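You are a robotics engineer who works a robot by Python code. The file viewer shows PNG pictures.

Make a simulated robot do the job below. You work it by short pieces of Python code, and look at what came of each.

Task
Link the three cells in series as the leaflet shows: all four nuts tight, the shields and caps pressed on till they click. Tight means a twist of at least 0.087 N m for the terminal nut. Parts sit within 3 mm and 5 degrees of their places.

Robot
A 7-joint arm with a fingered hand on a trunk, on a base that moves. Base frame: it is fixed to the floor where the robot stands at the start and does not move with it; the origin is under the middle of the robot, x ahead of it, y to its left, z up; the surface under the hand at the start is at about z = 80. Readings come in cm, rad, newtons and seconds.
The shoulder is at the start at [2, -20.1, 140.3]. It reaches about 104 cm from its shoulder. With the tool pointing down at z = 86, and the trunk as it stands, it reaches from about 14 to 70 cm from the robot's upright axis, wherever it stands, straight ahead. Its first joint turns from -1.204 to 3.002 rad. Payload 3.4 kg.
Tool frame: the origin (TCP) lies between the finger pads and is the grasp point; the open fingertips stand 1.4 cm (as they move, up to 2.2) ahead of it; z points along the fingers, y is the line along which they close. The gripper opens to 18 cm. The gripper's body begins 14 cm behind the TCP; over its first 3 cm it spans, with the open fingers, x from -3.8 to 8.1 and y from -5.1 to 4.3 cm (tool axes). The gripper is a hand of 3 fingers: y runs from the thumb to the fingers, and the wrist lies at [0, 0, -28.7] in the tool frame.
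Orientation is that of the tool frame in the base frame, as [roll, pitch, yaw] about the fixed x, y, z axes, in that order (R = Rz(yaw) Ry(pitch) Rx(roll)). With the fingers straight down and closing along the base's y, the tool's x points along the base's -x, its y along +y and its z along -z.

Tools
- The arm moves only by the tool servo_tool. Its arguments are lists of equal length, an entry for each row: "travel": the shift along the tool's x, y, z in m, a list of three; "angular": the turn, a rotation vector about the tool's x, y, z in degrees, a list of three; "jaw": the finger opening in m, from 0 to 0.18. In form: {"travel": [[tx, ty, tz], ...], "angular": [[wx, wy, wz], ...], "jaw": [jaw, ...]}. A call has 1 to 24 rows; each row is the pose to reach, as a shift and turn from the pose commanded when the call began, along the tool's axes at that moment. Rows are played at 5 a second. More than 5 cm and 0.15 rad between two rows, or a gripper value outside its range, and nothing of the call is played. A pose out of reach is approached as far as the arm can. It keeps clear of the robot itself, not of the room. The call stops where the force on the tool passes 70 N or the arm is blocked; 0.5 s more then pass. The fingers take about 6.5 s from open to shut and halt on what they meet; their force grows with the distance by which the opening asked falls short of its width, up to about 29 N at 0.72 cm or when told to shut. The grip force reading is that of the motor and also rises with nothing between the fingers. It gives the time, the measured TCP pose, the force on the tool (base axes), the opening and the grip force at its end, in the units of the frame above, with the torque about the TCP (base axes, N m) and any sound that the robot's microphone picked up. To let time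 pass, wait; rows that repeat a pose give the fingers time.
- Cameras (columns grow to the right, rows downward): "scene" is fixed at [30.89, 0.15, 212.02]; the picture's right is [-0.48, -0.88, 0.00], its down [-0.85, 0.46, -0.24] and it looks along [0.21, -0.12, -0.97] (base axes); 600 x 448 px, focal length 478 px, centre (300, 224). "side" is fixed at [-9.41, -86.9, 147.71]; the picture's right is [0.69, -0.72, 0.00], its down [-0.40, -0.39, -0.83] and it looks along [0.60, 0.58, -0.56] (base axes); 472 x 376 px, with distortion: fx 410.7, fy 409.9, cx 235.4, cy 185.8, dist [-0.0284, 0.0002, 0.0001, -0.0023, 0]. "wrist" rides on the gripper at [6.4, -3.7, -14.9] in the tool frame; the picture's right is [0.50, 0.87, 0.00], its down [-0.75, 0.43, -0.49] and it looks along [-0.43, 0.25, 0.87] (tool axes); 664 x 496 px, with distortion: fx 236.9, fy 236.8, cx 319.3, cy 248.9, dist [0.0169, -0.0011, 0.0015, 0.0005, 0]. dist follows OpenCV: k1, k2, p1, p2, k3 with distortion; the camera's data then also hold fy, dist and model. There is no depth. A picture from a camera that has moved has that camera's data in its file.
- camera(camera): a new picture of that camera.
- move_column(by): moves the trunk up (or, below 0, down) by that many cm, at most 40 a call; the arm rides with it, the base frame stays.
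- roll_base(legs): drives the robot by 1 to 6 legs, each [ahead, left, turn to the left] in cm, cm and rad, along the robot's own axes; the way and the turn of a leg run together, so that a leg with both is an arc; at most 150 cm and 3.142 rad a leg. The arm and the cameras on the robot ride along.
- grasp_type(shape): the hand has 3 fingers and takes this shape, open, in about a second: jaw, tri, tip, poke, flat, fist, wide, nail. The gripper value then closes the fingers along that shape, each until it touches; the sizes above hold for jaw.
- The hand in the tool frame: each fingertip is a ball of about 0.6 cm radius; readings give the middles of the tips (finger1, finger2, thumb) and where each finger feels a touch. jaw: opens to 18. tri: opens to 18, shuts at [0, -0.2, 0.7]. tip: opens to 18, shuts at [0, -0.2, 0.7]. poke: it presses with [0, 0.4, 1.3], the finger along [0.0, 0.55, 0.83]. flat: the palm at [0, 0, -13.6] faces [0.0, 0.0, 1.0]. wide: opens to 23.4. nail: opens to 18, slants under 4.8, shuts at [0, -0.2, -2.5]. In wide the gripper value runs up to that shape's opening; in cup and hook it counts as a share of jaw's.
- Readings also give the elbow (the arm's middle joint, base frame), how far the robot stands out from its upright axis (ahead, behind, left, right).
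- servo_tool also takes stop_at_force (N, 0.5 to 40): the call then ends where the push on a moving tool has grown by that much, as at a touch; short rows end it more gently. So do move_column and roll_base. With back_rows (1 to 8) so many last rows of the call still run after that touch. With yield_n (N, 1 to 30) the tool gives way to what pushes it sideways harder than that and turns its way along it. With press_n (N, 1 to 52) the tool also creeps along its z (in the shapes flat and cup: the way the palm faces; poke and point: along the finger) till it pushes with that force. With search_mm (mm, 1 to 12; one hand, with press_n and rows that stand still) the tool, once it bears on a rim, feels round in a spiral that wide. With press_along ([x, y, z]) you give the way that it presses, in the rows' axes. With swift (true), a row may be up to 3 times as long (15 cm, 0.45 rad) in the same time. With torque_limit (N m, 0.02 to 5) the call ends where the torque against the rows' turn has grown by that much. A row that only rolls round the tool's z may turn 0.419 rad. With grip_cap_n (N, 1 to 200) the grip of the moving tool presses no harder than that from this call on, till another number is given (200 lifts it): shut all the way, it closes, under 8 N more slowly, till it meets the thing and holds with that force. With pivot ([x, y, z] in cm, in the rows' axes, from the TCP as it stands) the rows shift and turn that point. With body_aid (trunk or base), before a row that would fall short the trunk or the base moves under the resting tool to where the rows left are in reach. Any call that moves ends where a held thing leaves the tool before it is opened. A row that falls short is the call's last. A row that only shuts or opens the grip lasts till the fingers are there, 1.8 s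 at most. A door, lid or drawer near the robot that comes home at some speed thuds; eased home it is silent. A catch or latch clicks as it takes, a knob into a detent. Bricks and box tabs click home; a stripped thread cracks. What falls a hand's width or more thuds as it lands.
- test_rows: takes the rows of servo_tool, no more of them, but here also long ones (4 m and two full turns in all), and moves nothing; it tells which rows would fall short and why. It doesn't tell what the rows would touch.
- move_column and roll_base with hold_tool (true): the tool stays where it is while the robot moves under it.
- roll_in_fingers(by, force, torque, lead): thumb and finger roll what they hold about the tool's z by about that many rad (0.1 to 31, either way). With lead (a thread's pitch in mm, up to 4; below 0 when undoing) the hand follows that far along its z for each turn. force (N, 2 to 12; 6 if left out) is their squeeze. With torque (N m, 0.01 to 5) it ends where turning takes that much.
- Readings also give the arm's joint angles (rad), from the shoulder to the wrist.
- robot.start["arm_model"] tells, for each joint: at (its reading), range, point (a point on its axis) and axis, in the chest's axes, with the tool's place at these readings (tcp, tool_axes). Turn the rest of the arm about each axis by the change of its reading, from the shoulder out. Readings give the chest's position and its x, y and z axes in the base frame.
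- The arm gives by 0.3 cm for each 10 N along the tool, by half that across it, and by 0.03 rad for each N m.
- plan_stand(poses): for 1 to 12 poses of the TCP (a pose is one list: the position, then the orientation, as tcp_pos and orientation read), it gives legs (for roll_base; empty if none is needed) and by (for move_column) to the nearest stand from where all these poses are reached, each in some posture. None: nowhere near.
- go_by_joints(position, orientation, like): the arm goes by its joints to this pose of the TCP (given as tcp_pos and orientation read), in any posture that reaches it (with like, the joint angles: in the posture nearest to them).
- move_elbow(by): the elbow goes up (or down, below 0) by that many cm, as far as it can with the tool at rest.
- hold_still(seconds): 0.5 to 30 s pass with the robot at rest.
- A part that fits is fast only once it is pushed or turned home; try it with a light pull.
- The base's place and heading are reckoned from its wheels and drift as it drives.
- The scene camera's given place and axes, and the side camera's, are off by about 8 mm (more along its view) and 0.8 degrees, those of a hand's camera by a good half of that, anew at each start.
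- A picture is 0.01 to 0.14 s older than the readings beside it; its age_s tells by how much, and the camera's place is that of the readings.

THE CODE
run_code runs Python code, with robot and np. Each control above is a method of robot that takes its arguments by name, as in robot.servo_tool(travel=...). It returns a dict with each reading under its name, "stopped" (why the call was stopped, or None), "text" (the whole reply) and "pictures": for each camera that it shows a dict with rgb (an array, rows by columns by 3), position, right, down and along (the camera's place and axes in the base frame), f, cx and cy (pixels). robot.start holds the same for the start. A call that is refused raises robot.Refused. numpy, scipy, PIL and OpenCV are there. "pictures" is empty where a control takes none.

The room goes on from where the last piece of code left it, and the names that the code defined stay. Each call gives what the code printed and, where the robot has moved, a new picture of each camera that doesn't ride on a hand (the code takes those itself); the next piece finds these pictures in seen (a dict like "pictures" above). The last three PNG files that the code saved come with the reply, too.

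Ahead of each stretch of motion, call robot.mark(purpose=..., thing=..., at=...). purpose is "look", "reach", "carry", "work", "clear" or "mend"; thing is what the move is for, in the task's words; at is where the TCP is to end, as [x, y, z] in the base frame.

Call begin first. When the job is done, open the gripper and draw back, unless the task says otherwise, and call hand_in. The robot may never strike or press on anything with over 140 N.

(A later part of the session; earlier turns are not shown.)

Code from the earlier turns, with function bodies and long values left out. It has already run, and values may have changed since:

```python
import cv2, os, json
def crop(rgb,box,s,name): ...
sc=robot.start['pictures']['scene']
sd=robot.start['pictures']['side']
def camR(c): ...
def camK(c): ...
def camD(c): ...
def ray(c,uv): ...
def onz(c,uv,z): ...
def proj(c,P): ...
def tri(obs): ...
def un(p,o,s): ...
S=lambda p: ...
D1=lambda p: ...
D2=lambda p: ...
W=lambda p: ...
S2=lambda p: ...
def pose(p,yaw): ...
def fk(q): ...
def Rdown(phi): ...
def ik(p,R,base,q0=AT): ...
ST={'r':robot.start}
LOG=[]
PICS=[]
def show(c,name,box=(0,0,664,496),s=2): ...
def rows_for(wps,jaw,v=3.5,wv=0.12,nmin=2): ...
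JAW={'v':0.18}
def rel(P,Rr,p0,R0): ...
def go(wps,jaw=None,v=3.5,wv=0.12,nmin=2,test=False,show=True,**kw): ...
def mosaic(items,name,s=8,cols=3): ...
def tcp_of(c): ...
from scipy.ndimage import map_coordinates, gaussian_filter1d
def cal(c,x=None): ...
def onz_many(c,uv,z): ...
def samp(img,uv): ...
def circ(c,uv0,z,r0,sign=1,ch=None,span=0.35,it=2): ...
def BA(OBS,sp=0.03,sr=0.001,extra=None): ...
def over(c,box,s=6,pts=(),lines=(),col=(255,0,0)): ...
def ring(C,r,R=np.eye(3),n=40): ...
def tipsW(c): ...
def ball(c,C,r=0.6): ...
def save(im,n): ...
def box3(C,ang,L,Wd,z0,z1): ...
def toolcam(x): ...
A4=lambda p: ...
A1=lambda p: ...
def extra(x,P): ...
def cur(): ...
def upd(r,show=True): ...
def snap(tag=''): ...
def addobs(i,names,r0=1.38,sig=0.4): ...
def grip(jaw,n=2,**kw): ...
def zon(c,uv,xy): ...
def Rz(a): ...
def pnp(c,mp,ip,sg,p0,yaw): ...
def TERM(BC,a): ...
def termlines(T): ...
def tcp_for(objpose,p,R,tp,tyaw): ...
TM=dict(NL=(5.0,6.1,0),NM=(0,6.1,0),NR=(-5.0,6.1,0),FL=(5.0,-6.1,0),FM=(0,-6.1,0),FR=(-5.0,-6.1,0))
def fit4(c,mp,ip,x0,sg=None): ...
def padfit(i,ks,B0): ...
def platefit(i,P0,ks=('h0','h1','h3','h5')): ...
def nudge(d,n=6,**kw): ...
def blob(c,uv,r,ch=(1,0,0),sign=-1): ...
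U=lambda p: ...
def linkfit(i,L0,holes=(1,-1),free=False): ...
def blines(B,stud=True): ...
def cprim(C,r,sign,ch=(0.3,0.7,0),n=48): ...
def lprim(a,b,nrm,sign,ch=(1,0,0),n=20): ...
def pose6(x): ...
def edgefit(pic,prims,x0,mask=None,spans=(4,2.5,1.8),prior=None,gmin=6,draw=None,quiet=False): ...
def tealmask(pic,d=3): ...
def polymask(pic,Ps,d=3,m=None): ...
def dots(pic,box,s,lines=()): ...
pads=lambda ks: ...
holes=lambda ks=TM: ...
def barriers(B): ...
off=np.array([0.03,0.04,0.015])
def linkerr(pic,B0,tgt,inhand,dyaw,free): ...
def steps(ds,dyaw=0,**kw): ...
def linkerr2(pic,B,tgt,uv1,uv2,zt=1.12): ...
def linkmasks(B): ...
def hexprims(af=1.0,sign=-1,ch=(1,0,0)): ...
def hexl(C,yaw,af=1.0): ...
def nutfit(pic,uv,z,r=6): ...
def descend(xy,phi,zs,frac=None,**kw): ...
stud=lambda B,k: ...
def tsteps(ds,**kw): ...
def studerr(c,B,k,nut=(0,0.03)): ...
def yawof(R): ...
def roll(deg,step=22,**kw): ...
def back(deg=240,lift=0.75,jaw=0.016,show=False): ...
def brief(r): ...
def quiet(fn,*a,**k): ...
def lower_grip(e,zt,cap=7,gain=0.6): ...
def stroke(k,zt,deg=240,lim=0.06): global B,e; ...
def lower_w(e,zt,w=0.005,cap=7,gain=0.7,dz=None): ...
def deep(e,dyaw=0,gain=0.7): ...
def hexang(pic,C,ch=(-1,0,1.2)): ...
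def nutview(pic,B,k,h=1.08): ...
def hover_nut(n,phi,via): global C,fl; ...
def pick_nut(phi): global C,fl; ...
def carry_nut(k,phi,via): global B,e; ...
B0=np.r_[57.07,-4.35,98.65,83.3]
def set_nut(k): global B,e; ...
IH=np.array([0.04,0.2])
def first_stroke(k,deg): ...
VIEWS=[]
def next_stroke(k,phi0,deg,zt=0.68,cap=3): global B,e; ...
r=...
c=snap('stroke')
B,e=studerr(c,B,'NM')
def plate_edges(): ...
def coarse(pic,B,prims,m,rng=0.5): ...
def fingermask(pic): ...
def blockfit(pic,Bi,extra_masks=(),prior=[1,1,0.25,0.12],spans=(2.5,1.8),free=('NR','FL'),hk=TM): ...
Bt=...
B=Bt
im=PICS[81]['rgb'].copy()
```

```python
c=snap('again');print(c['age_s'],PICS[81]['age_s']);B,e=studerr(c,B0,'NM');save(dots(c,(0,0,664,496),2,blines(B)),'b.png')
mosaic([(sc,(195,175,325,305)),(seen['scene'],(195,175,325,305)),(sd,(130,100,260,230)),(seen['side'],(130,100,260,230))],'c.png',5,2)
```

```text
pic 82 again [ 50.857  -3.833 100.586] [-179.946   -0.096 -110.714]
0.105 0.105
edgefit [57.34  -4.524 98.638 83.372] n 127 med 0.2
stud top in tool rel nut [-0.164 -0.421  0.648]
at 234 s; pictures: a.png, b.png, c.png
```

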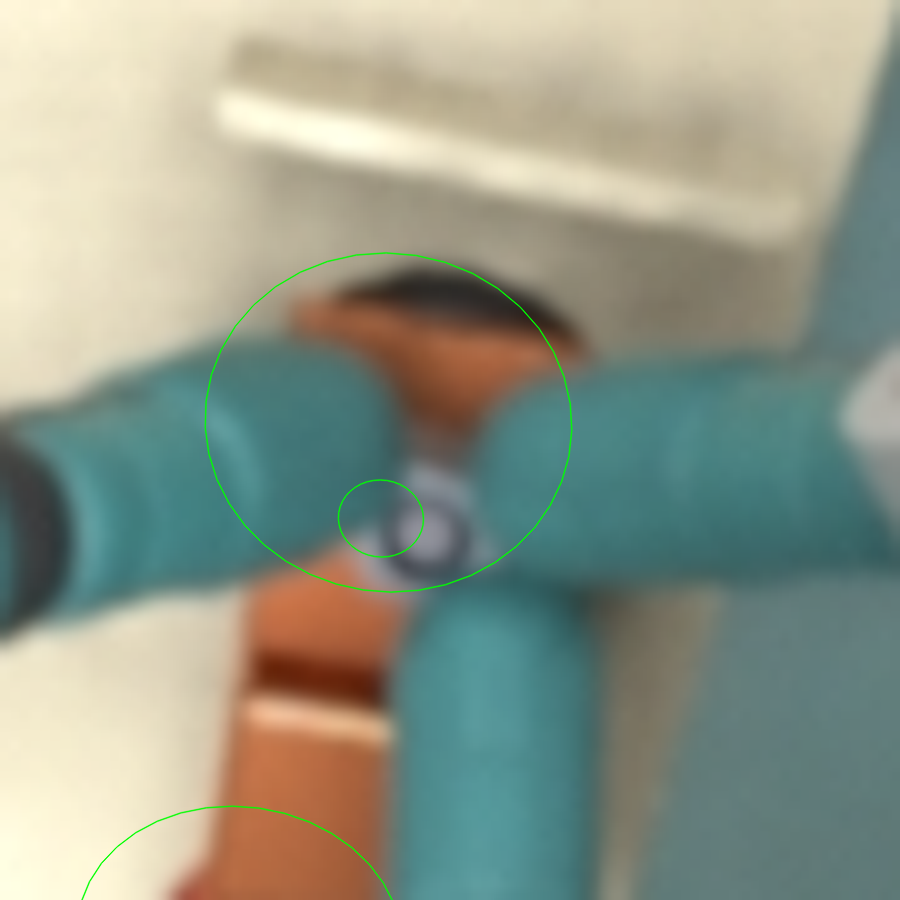

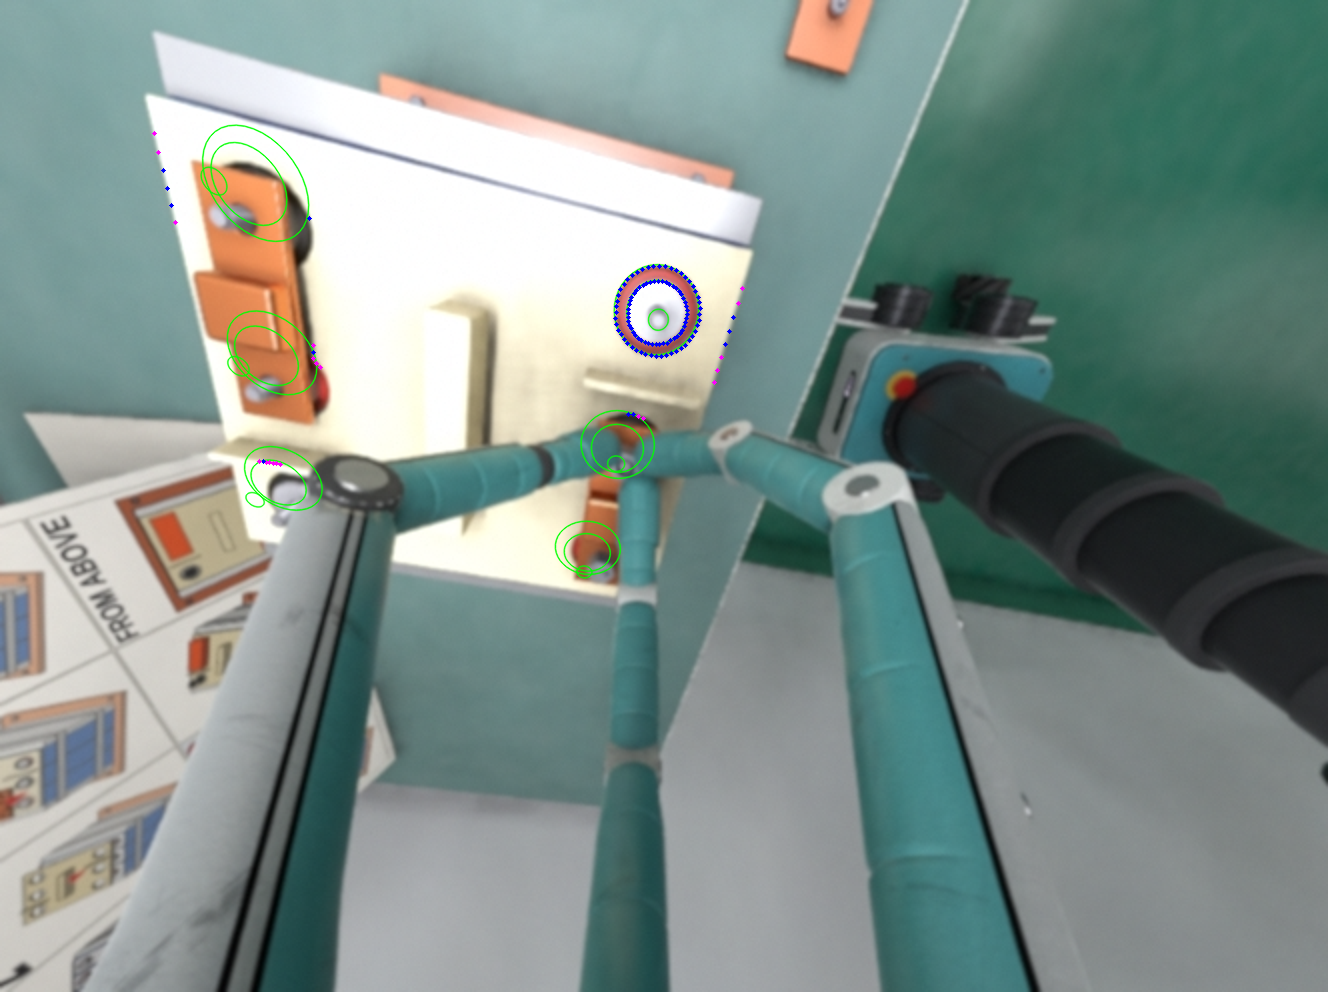

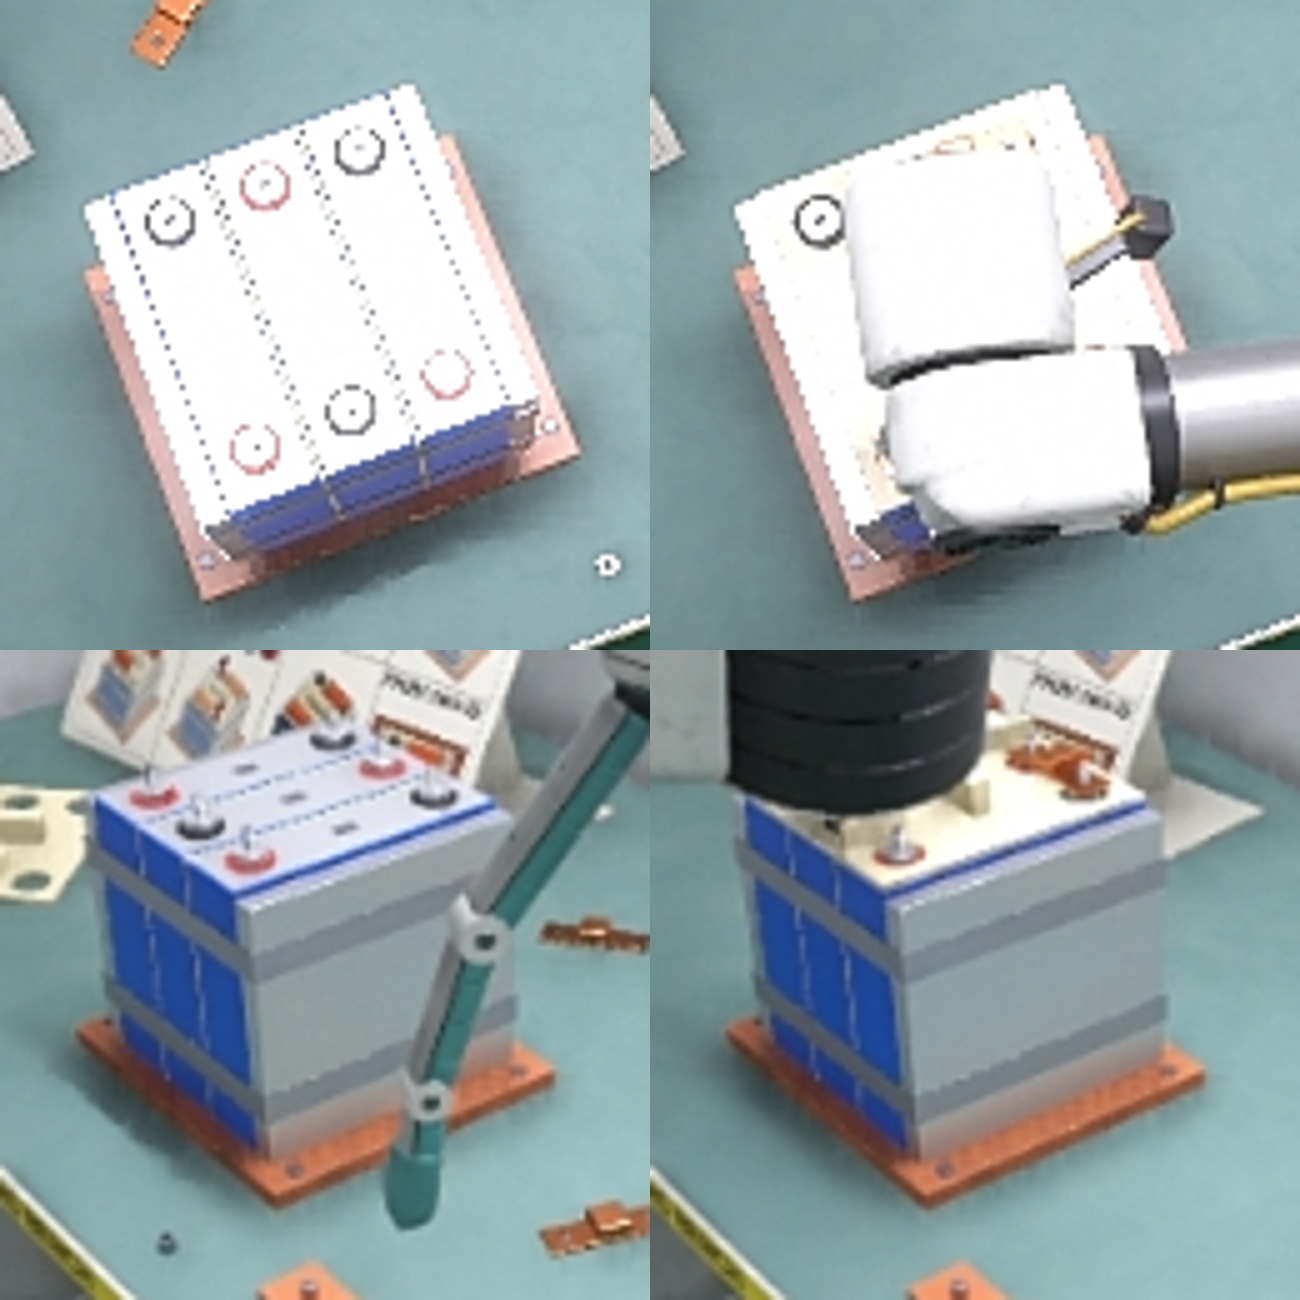

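```python
def roll_on(deg,lift=0.0,lim=0.11):
    n=int(np.ceil(deg/18));a=np.linspace(0,deg,n+1)
    r=upd(robot.servo_tool(travel=[[0,0,-lift/100]]*len(a),angular=[[0,0,float(x)] for x in a],jaw=[JAW['v']]*len(a),torque_limit=lim),False);brief(r);print(r['fingertips'],r.get('touch'));return r
def next_stroke(k,phi0,deg,zt=0.75,cap=3):
    global B,e
    p,R=cur();back((phi0-yawof(R))%360,0.7,0.014)
    c=snap('top');B,e=studerr(c,B,k);u=np.round(proj(cal(c),stud(B,k)+[0,0,1.3])[0]).astype(int);VIEWS.append(np.clip(over(c,(u[0]-16,u[1]-16,u[0]+16,u[1]+16),13)*1.6,0,255).astype(np.uint8))
    if np.hypot(*e[:2])>0.45: print('CHECK');return {'stopped':'check'}
    lower_w(e,zt,0.003,cap)
    r=quiet(roll,deg,18,torque_limit=0.11);brief(r);print(r['fingertips'],r.get('touch'));return r
B=B0.copy();VIEWS=[]
r=roll_on(244,0.12)
for zt in (0.76,0.74):
    if not r['stopped']: r=next_stroke('NM',320,315,zt)
save(np.hstack(VIEWS),'b.png')
```

```text
t 237.6 F [0.1, 2.0, 2.6] T [0.03, 0.01, -0.02] w 0.6 g 2.8 q7 2.69 elb 121.73 stop None []
[[1.04, 0.3, 0.71], [-0.51, 0.81, 0.48], [-0.02, -0.87, 0.72]] [[0.5, 0.19, 0.98], [-0.13, 0.44, 0.92], [0.16, -0.5, 0.94]]
t 242.5 F [0.5, 0.2, -0.4] T [0.0, 0.02, 0.0] w 1.26 g 0.0 q7 -2.784 elb 124.56 stop None []
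pic 83 top [ 50.712  -3.743 101.384] [179.975  -0.068 -39.718]
edgefit [57.022 -4.393 98.664 83.416] n 118 med 0.13
stud top in tool rel nut [ 0.159 -0.228  1.42 ]
t 244.0 F [-0.3, -0.4, 1.0] T [0.0, 0.02, -0.07] w 0.4 g 2.8 q7 -2.786 elb 124.11 stop None []
[[0.88, 0.54, 0.79], [-0.77, 0.58, 0.7], [-0.02, -0.88, 0.78]] [[0.46, 0.26, 0.82], [-0.48, 0.33, 0.76], [-0.07, -0.38, 0.84]]
t 248.2 F [-0.9, -1.5, 3.7] T [-0.01, -0.02, 0.0] w 0.44 g 2.8 q7 2.712 elb 122.5 stop None []
[[0.52, 0.35, 0.64], [-0.54, 0.45, 0.56], [-0.04, -0.55, 0.66]] [None, [-0.43, 0.26, 0.97], [0.14, -0.36, 0.8]]
t 253.6 F [1.0, -0.7, -0.1] T [0.02, -0.01, 0.02] w 1.35 g 0.1 q7 -2.791 elb 123.51 stop None []
pic 84 top [ 51.073  -3.759 101.325] [179.782   0.01  -39.632]
edgefit [57.085 -4.43  98.593 83.609] n 123 med 0.19
stud top in tool rel nut [-0.044 -0.01   1.432]
t 255.0 F [-0.6, 1.0, 1.1] T [0.03, 0.0, -0.01] w 0.45 g 3.2 q7 -2.791 elb 123.41 stop None []
[[0.79, 0.48, 0.72], [-0.9, 0.52, 0.79], [0.05, -1.04, 0.74]] [[0.46, 0.1, 1.04], [-0.61, 0.36, 0.94], [0.03, -0.53, 0.97]]
t 259.2 F [-2.6, -1.0, 3.9] T [-0.01, 0.0, -0.01] w 0.44 g 3.2 q7 2.698 elb 121.72 stop None []
[[0.64, 0.32, 0.59], [-0.42, 0.39, 0.71], [-0.06, -0.63, 0.63]] [None, [-0.37, 0.19, 1.15], [0.05, -0.5, 1.09]]
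at 259 s; pictures: scene, side, a.png, b.png
```

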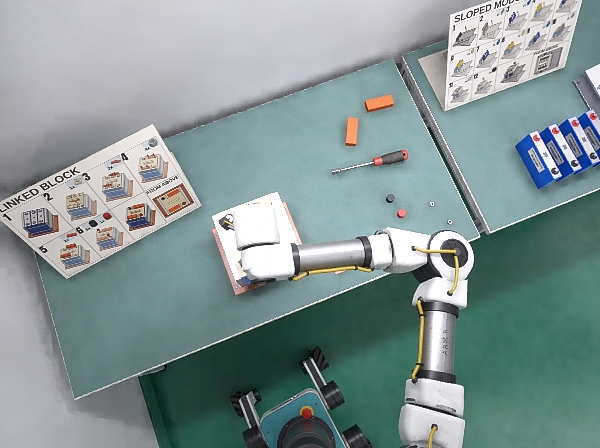

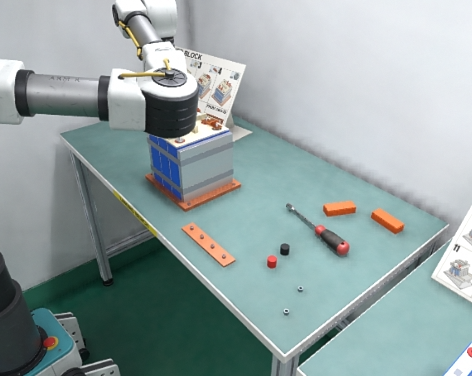

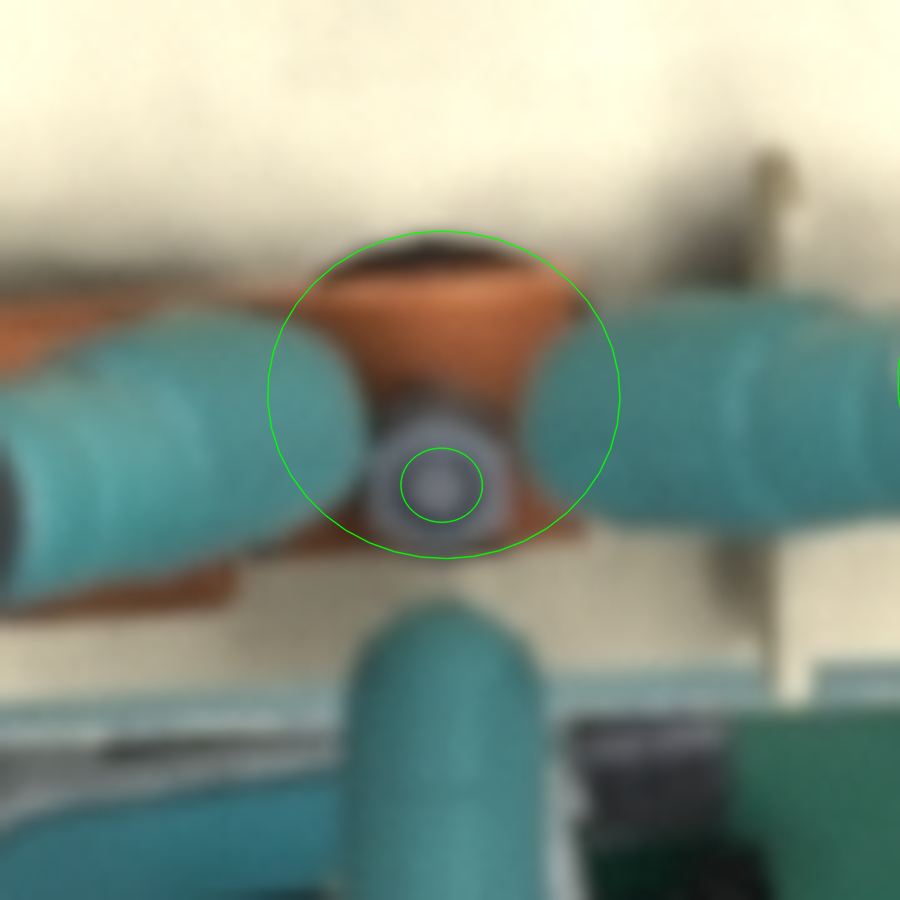

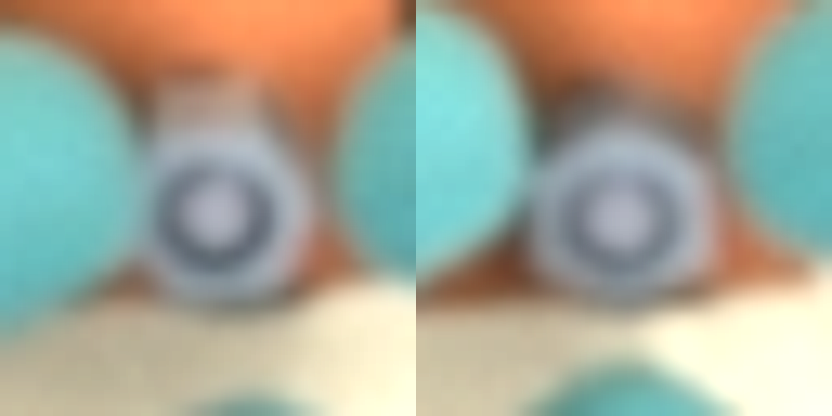

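```python
for zt in (0.70,0.68):
    if not r['stopped']: r=next_stroke('NM',320,315,zt)
def leave(k,phi=100):
    global B,e
    p,R=cur();robot.mark(purpose='clear',thing='terminal nut',at=[p[0],p[1],103.5])
    JAW['v']=0.02;dg=(phi-yawof(R))%360;n=int(np.ceil(dg/22));a=np.linspace(0,-dg,n+1)[1:]
    t=[[0,0,-0.004],[0,0,-0.012],[0,0,-0.02]]+[[0,0,-0.02]]*n
    r=upd(robot.servo_tool(travel=t,angular=[[0,0,0]]*3+[[0,0,float(x)] for x in a],jaw=[0.012]+[0.02]*(len(t)-1)),False);brief(r)
    c=snap('leave');B,e=studerr(c,B,k);u=np.round(proj(cal(c),stud(B,k)+[0,0,1.3])[0]).astype(int);VIEWS.append(over(c,(u[0]-16,u[1]-16,u[0]+16,u[1]+16),13))
leave('NM',126)
Bt=quiet(blockfit,PICS[60],B0);u=np.round(proj(cal(PICS[60]),stud(Bt,'NL')+[0,0,1.3])[0]).astype(int);REF=over(PICS[60],(u[0]-16,u[1]-16,u[0]+16,u[1]+16),13)
save(np.hstack(VIEWS[-3:]+[REF]),'b.png')
```

```text
t 264.6 F [0.1, -0.5, 0.2] T [-0.01, -0.01, 0.01] w 1.35 g 0.0 q7 -2.779 elb 124.22 stop None []
pic 85 top [ 51.01   -3.639 101.439] [-179.968    0.097  -40.228]
edgefit [57.126 -4.428 98.7   83.452] n 128 med 0.18
stud top in tool rel nut [0.105 0.006 1.439]
t 266.5 F [-0.7, 0.0, 3.8] T [-0.01, 0.05, 0.03] w 0.77 g 3.1 q7 -2.782 elb 123.57 stop None []
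[[0.52, 0.28, 0.57], [-0.63, 0.39, 0.56], [-0.03, -0.67, 0.59]] [[0.23, 0.15, 1.0], [-0.45, 0.22, 1.07], None]
t 268.9 F [-1.1, -0.4, 1.5] T [-0.05, 0.02, -0.02] w 0.71 g 3.0 q7 -0.717 elb 123.18 stop stopped in row 7: the held thing left the tool; the commanded pose is now the measured one []
[[0.71, 0.25, 0.56], [-0.52, 0.38, 0.62], [-0.03, -0.67, 0.59]] [[0.44, 0.23, 1.14], [-0.37, 0.2, 1.0], None]
t 271.4 F [0.4, 0.0, 0.0] T [0.02, 0.01, 0.01] w 1.95 g 0.1 q7 -2.995 elb 124.02 stop None []
pic 86 leave [ 51.128  -3.734 102.924] [179.638   0.182 -27.686]
edgefit [57.207 -4.444 98.724 83.356] n 80 med 0.24
stud top in tool rel nut [ 0.028 -0.054  2.9  ]
at 271 s; pictures: scene, side, a.png, b.png
```

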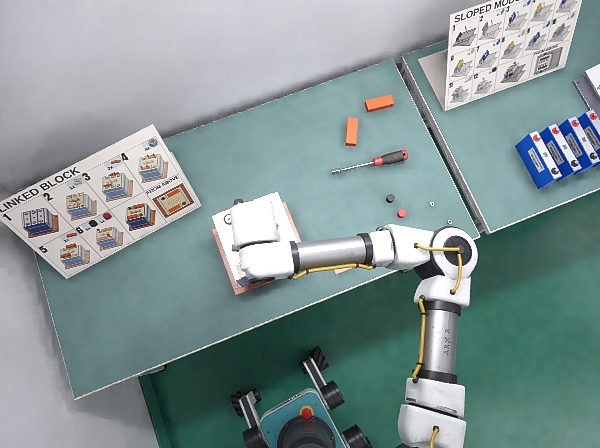

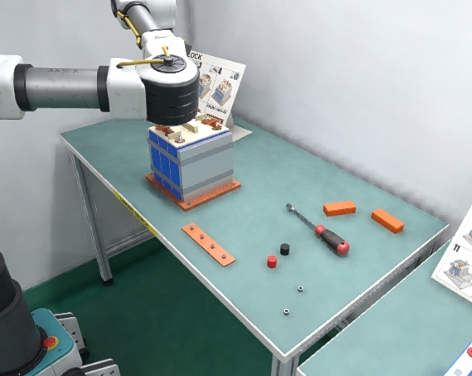

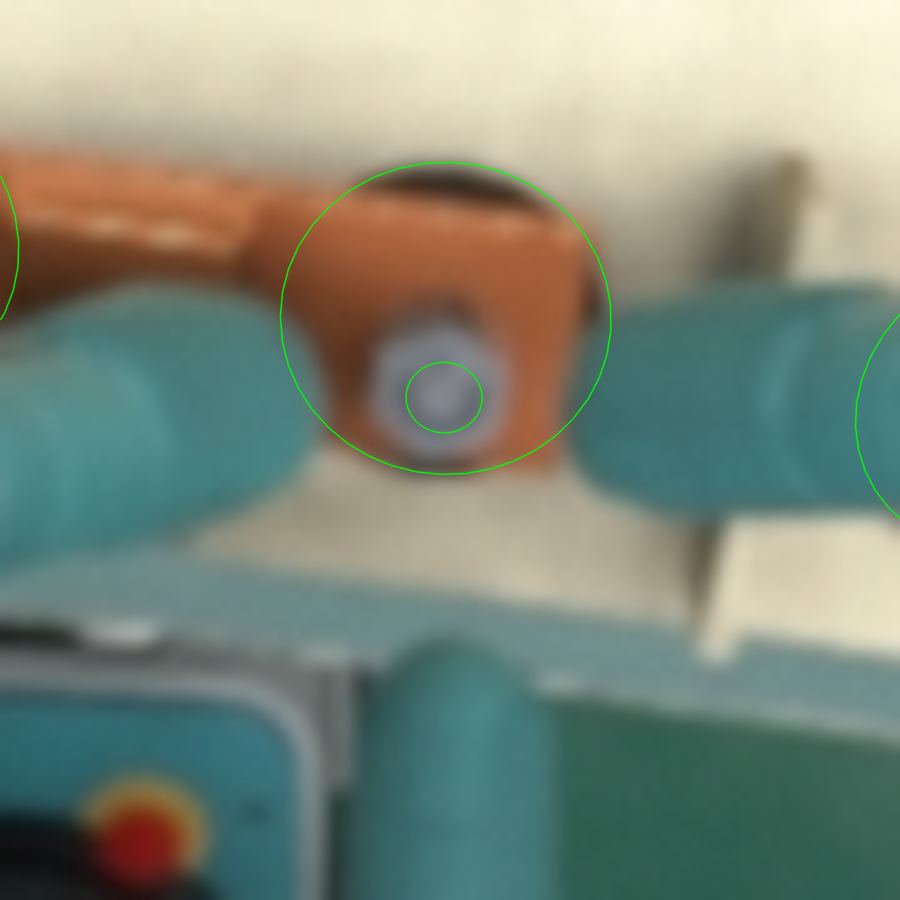

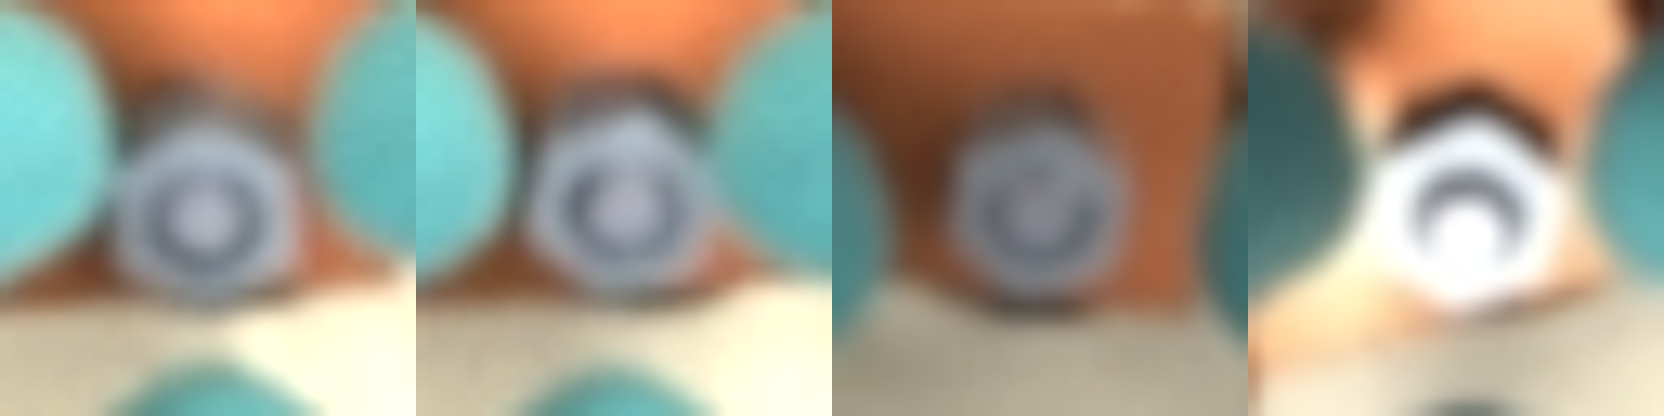

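```python
def full_roll(q_end=2.75):
    for _ in range(4):
        deg=np.degrees(q_end-ST['r']['joint angles'][6])
        if deg<25: break
        r=quiet(roll,deg,18,torque_limit=0.11);brief(r);print(r['fingertips'],r.get('touch'))
        if not(r['stopped'] and 'left the tool' in r['stopped']): return r
    r=dict(r);r['stopped']=None;return r
def down_stroke(e,zt,cap=2.5):
    d=np.array([0.7*e[0],0.7*e[1],e[2]-zt])/100;JAW['v']=0.003
    r=upd(robot.servo_tool(travel=[(d*[1,1,0.45]).tolist(),(d*[1,1,0.8]).tolist()]+[d.tolist()]*3,angular=[[0,0,0]]*5,jaw=[0.013]*4+[0.003],grip_cap_n=cap),False);brief(r);print(r['fingertips'],r.get('touch'))
    return full_roll()
t=stud(B,'NM');robot.mark(purpose='work',thing='terminal nut',at=[t[0],t[1],100.6])
r=down_stroke(e,0.62)
leave('NM',126)
save(np.hstack(VIEWS[-2:]+[REF]),'b.png')
```

```text
t 273.5 F [0.8, -0.8, 2.0] T [0.04, -0.01, -0.04] w 0.86 g 2.4 q7 -3.002 elb 126.21 stop None []
[[0.66, 0.42, 0.62], [-0.75, 0.48, 0.7], [0.03, -1.09, 0.68]] [[0.47, 0.28, 0.87], [-0.5, 0.2, 0.92], [-0.24, -0.64, 0.91]]
t 276.2 F [-0.4, 0.8, 2.3] T [0.0, 0.01, 0.0] w 0.96 g 2.1 q7 -0.721 elb 126.43 stop stopped in row 8: the held thing left the tool; the commanded pose is now the measured one []
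[[0.6, 0.19, 0.56], [-0.46, 0.26, 0.52], [0.04, -1.01, 0.6]] [[0.44, 0.1, 1.13], [-0.36, 0.19, 1.03], None]
t 279.4 F [0.0, -3.0, 3.5] T [-0.07, 0.02, 0.01] w 0.88 g 2.4 q7 2.749 elb 126.67 stop None []
[[0.56, 0.16, 0.58], [-0.5, 0.52, 0.65], [-0.02, -0.89, 0.62]] [[0.22, 0.24, 0.96], [-0.37, 0.28, 1.1], None]
t 282.3 F [-0.2, -0.3, 0.5] T [0.01, 0.02, 0.01] w 2.01 g 0.1 q7 0.593 elb 126.84 stop None []
pic 87 leave [ 50.963  -3.62  102.915] [-179.779   -0.37   126.415]
edgefit [56.843 -4.33  98.866 83.423] n 156 med 0.25
stud top in tool rel nut [ 0.081 -0.171  2.75 ]
at 282 s; pictures: scene, side, a.png, b.png
```

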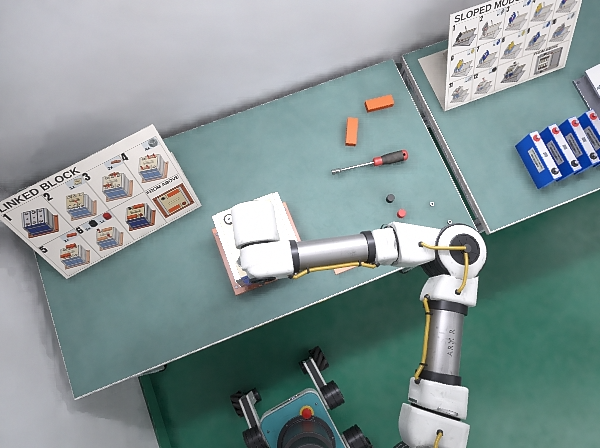

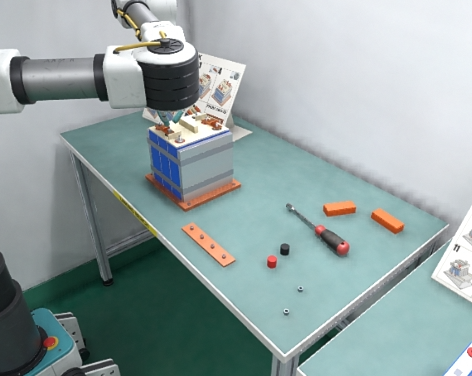

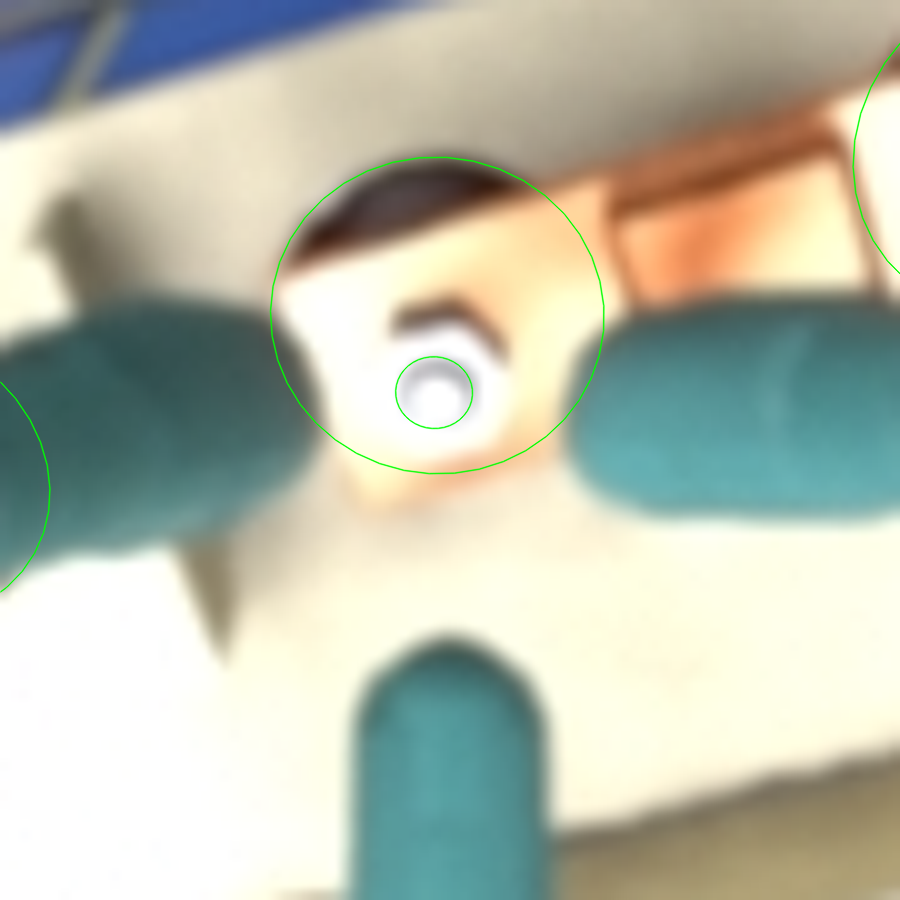

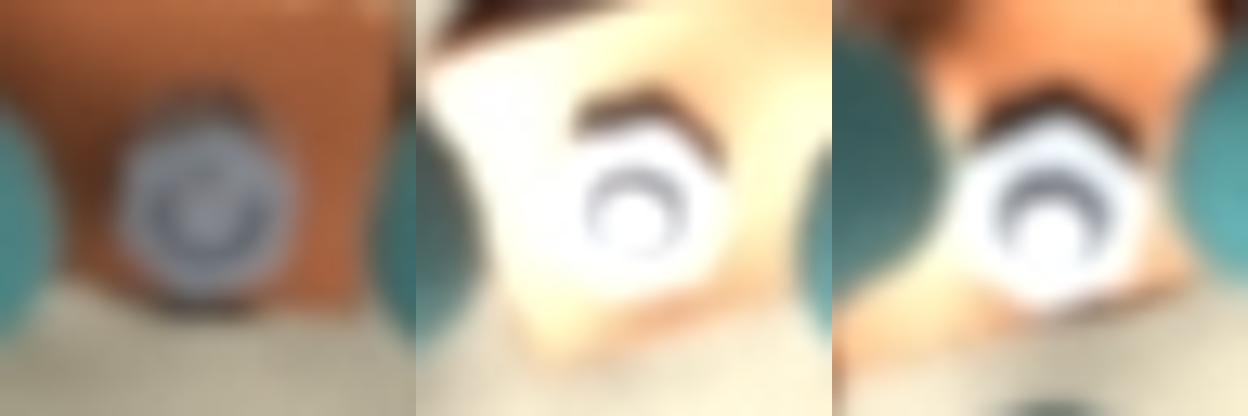

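```python
def socket_stroke(k,phi0,lift=0.0,w=0.0045):
    global B,e
    p,R=cur();dg=(phi0-yawof(R))%360;n=int(np.ceil(dg/22));a=np.linspace(0,-dg,n+1)[1:];JAW['v']=w
    t=([[0,0,-lift/200],[0,0,-lift/100]] if lift else []);m=len(t);t=t+[[0,0,-lift/100]]*n
    r=upd(robot.servo_tool(travel=t,angular=[[0,0,0]]*m+[[0,0,float(x)] for x in a],jaw=[w]*len(t),grip_cap_n=3),False);brief(r);print(r['fingertips'])
    c=snap('top');B,e=studerr(c,B,k)
    dz=e[2]-1.15
    r=quiet(tsteps,[(0.8*e[0],0.8*e[1],z*dz) for z in (0.4,0.8,1,1,1,1)],press_n=5);brief(r);print(r['fingertips'],r.get('touch'))
    c=snap('socket');B,e=studerr(c,B,k)
    deg=np.degrees(2.75-r['joint angles'][6])
    r=quiet(roll,deg,18,torque_limit=0.11,press_n=5);brief(r);print(r['fingertips'],r.get('touch'));return r
t=stud(B,'NM');robot.mark(purpose='work',thing='terminal nut',at=[t[0],t[1],100.7])
r=socket_stroke('NM',320)
leave('NM',126)
save(np.hstack(VIEWS[-2:]+[REF]),'b.png')
```

```text
t 284.7 F [-0.7, 0.6, -0.7] T [-0.01, -0.02, 0.01] w 0.36 g 0.0 q7 -2.779 elb 126.36 stop None []
[[0.59, 0.34, 0.67], [-0.75, 0.38, 0.69], [-0.06, -0.78, 0.73]]
pic 88 top [ 51.197  -3.642 102.772] [179.951   0.254 -40.282]
edgefit [57.227 -4.429 98.667 83.419] n 156 med 0.11
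stud top in tool rel nut [0.047 0.053 2.805]
t 286.5 F [-0.8, 0.0, 5.4] T [0.0, -0.01, 0.01] w 0.71 g 0.1 q7 -2.784 elb 125.31 stop None []
[[0.74, 0.36, 0.71], [-0.73, 0.51, 0.61], [0.0, -0.87, 0.74]] [None, [-0.49, 0.37, 1.22], None]
pic 89 socket [ 51.049  -3.726 100.937] [-179.893    0.216  -40.217]
edgefit [57.106 -4.46  98.683 83.445] n 125 med 0.17
stud top in tool rel nut [0.026 0.003 0.955]
t 288.4 F [-2.9, -1.7, 2.5] T [0.01, 0.01, -0.01] w 0.55 g 0.0 q7 -1.241 elb 123.55 stop stopped in row 7: the torque grew by the amount asked; the commanded pose is now the measured one []
[[0.58, 0.55, 0.68], [-0.44, 0.67, 0.56], [-0.05, -1.12, 0.78]] [[0.17, 0.18, 0.71], [-0.51, 0.47, 0.79], [-0.12, -0.58, 0.78]]
t 290.7 F [-0.7, -1.1, 0.1] T [0.02, 0.02, -0.01] w 2.1 g 0.0 q7 -2.997 elb 124.93 stop None []
pic 90 leave [ 50.817  -3.594 102.506] [-179.795    0.613  -27.893]
edgefit [57.078 -4.392 98.811 83.312] n 79 med 0.17
stud top in tool rel nut [ 0.246 -0.039  2.393]
at 291 s; pictures: scene, side, a.png, b.png
```

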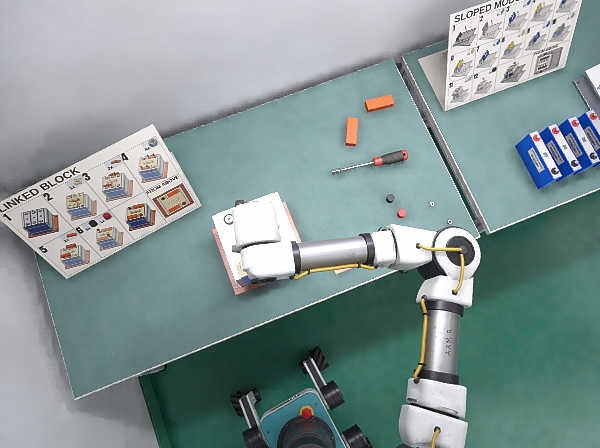

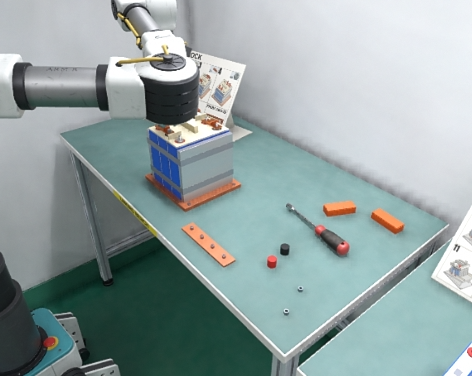

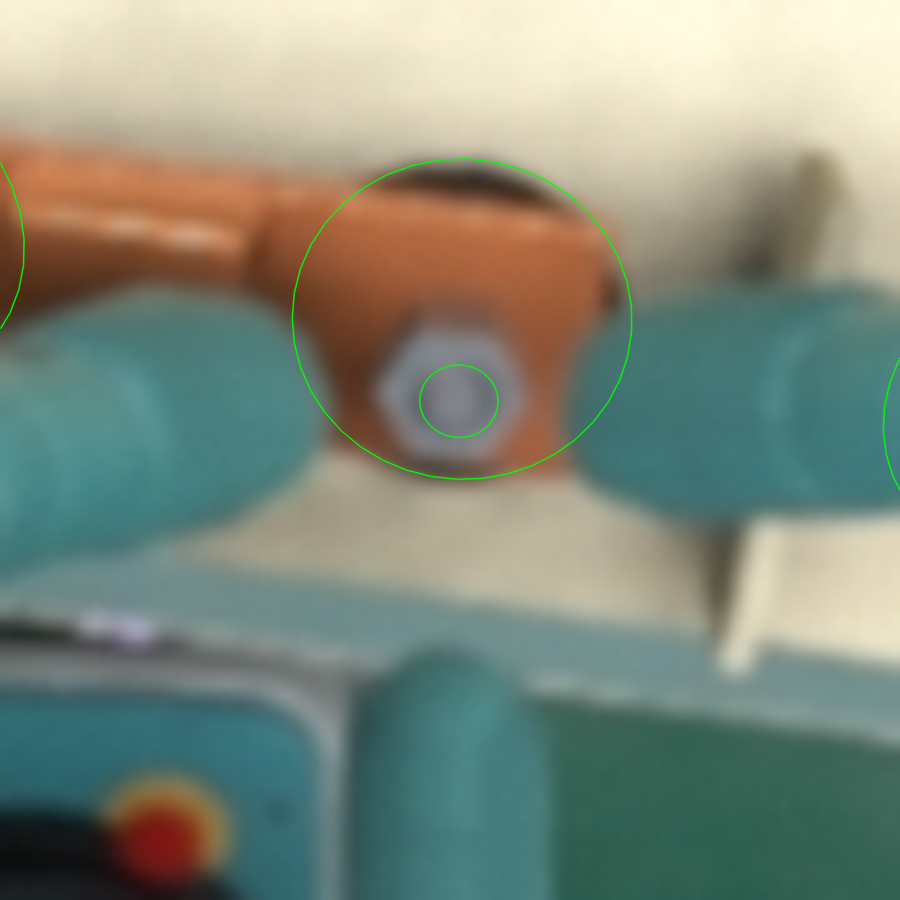

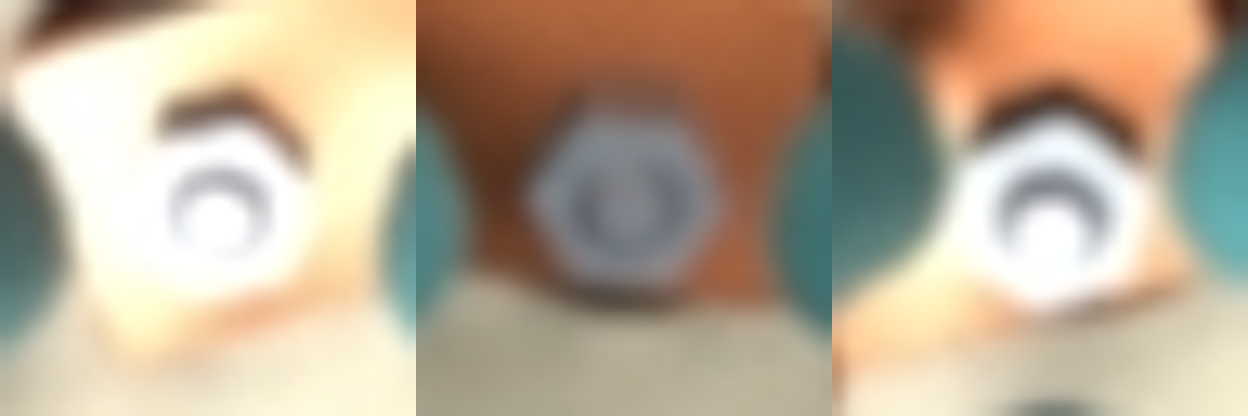

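```python
def leave(k,phi=126):
    global B,e
    p,R=cur();robot.mark(purpose='clear',thing='terminal nut',at=[p[0],p[1],102])
    JAW['v']=0.016;dg=(phi-yawof(R)+180)%360-180;n=int(np.ceil(abs(dg)/22));a=np.linspace(0,-dg,n+1)[1:]
    t=[[0,0,-0.003],[0,0,-0.009]]+[[0,0,-0.009]]*n
    r=upd(robot.servo_tool(travel=t,angular=[[0,0,0]]*2+[[0,0,float(x)] for x in a],jaw=[0.013]+[0.016]*(len(t)-1)),False);brief(r)
    c=snap('leave');B,e=studerr(c,B,k);u=np.round(proj(cal(c),stud(B,k)+[0,0,1.3])[0]).astype(int);VIEWS.append(over(c,(u[0]-16,u[1]-16,u[0]+16,u[1]+16),13))
t=stud(B,'NM');robot.mark(purpose='work',thing='terminal nut',at=[t[0],t[1],100.6])
r=down_stroke(e,0.5)
leave('NM',126)
save(np.hstack(VIEWS[-3:]+[REF]),'b.png')
```

```text
t 291.7 F [0.8, 0.9, -0.5] T [0.01, -0.03, -0.02] w 1.48 g 0.1 q7 -3.004 elb 125.85 stop None []
[[0.92, 0.53, 0.64], [-1.04, 0.61, 0.58], [-0.02, -1.18, 0.69]] None
t 296.1 F [0.1, 0.8, -0.1] T [0.02, 0.02, 0.0] w 0.0 g 1.7 q7 2.763 elb 126.5 stop None []
[[0.56, 0.26, 0.8], [-0.53, 0.33, 0.81], [-0.09, -0.52, 0.65]] None
t 298.4 F [-0.3, -0.3, -0.5] T [-0.01, -0.01, -0.04] w 1.63 g 0.1 q7 0.592 elb 126.77 stop None []
pic 91 leave [ 50.975  -3.874 102.352] [-179.807   -0.413  126.274]
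edgefit [56.866 -4.352 98.621 83.331] n 168 med 0.21
stud top in tool rel nut [ 0.267 -0.021  2.433]
at 298 s; pictures: scene, side, a.png, b.png
```

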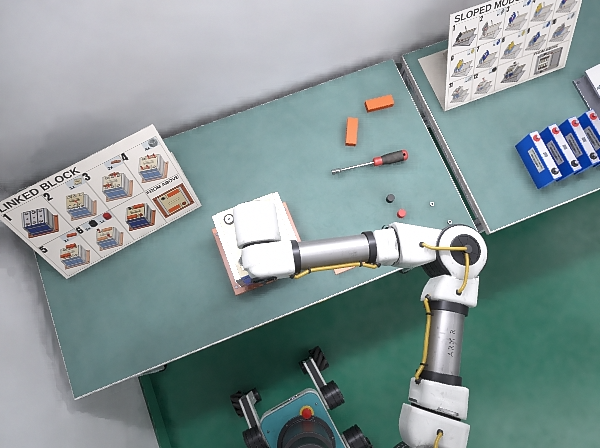

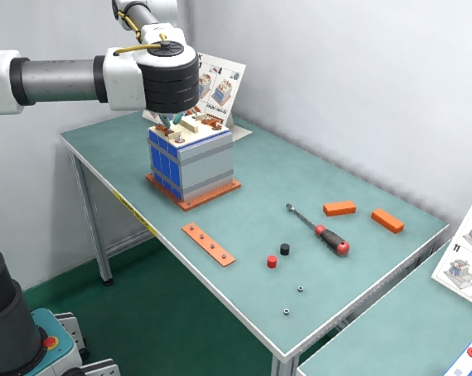

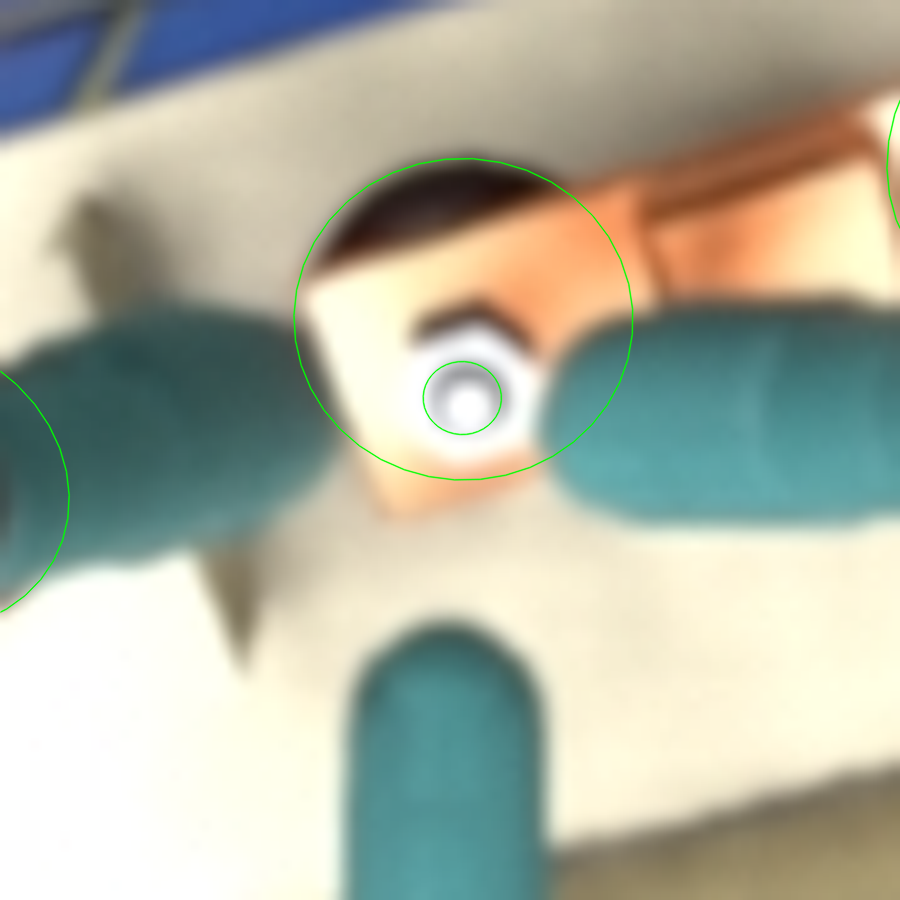

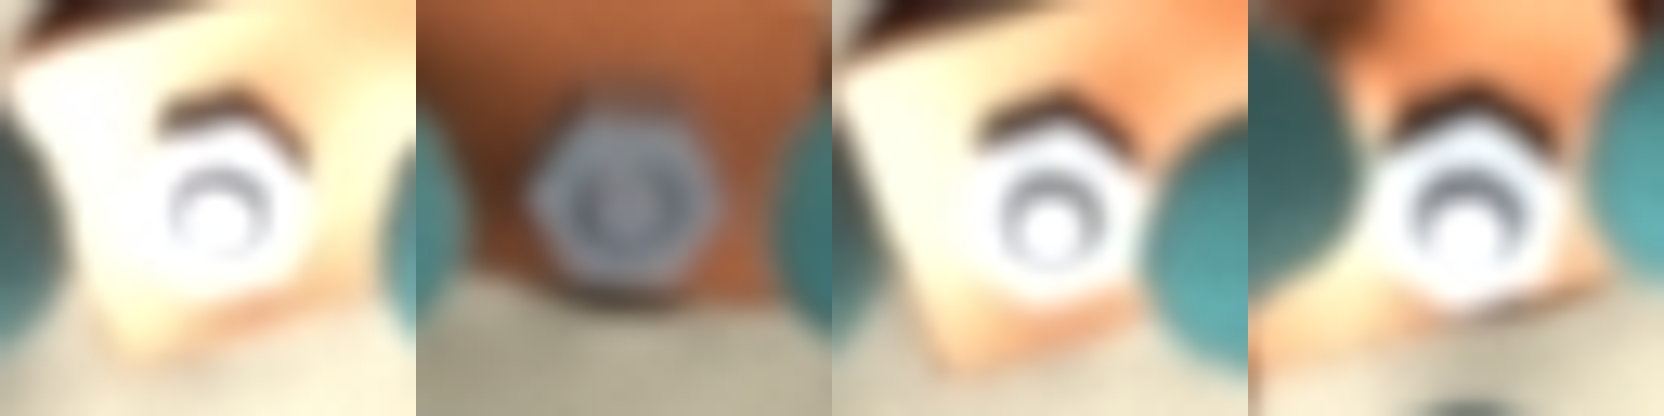

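```python
print([l['text'].split('\n')[-1] for l in LOG[-4:]])
def rect(pic,C,half=0.9,n=360):
    c=cal(pic);d=C[:2]-c['position'][:2];d/=np.linalg.norm(d);s_=np.linspace(-half,half,n)
    X,Y=np.meshgrid(s_,s_);P=C+np.c_[Y.ravel()*d[0]-X.ravel()*d[1],Y.ravel()*d[1]+X.ravel()*d[0],0*X.ravel()]
    uv=proj(c,P).reshape(n,n,2).astype(np.float32);tn=np.linalg.norm(C[:2]-c['position'][:2])/(c['position'][2]-C[2])
    return cv2.remap(pic['rgb'],uv[...,0],uv[...,1],cv2.INTER_CUBIC),tn
ims=[]
for i,k in [(60,'NL'),(63,'NL'),(73,'NL'),(87,'NM'),(91,'NM'),(91,'NL'),(90,'NM'),(90,'NL')]:
    Bt=quiet(blockfit,PICS[i],B0);im,tn=rect(PICS[i],stud(Bt,k)+[0,0,1.2]);im=im.copy()
    pr=im[:,170:190,2].mean(1);g=gaussian_filter1d(pr,3,order=1)
    from scipy.signal import find_peaks
    print(i,k,round(tn,2),'rise',(find_peaks(g,height=0.35)[0]-180)*0.005,'fall',(find_peaks(-g,height=0.25)[0]-180)*0.005)
    ims.append(im)
save(np.vstack([np.hstack(ims[:4]),np.hstack(ims[4:])]),'a.png')
```

```text
['chest axes: [[0.9997, 0.0005, -0.0251], [-0.0004, 1.0, 0.0041], [0.0251, -0.0041, 0.9997]]', 'chest axes: [[0.9997, 0.0005, -0.0263], [-0.0004, 1.0, 0.0041], [0.0263, -0.0041, 0.9996]]', 'chest axes: [[0.9997, 0.0005, -0.0255], [-0.0004, 1.0, 0.0041], [0.0255, -0.0041, 0.9997]]', 'chest axes: [[0.9997, 0.0005, -0.0256], [-0.0004, 1.0, 0.0042], [0.0256, -0.0042, 0.9997]]']
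60 NL 0.45 rise [-0.605 -0.54  -0.07   0.795] fall [-0.825 -0.76  -0.29  -0.24   0.58 ]
63 NL 0.48 rise [-0.585 -0.515 -0.12  -0.055] fall [-0.87  -0.805 -0.28   0.225  0.525  0.595  0.675  0.76 ]
73 NL 0.41 rise [-0.545 -0.135  0.86 ] fall [-0.79  -0.31   0.415  0.515  0.59 ]
87 NM 0.4 rise [-0.525 -0.46  -0.085  0.87 ] fall [-0.84  -0.76  -0.255  0.475  0.64   0.73 ]
91 NM 0.4 rise [-0.55  -0.48  -0.075  0.385  0.86 ] fall [-0.785 -0.715 -0.25   0.285  0.53   0.6    0.675]
91 NL 0.42 rise [-0.49  -0.065] fall [-0.71  -0.245  0.335  0.555  0.75   0.865]
90 NM 0.42 rise [-0.66  -0.575 -0.505  0.74   0.82 ] fall [-0.285  0.17   0.505]
90 NL 0.49 rise [-0.84  -0.52  -0.395  0.785] fall [-0.115  0.495]
at 298 s; pictures: a.png
```

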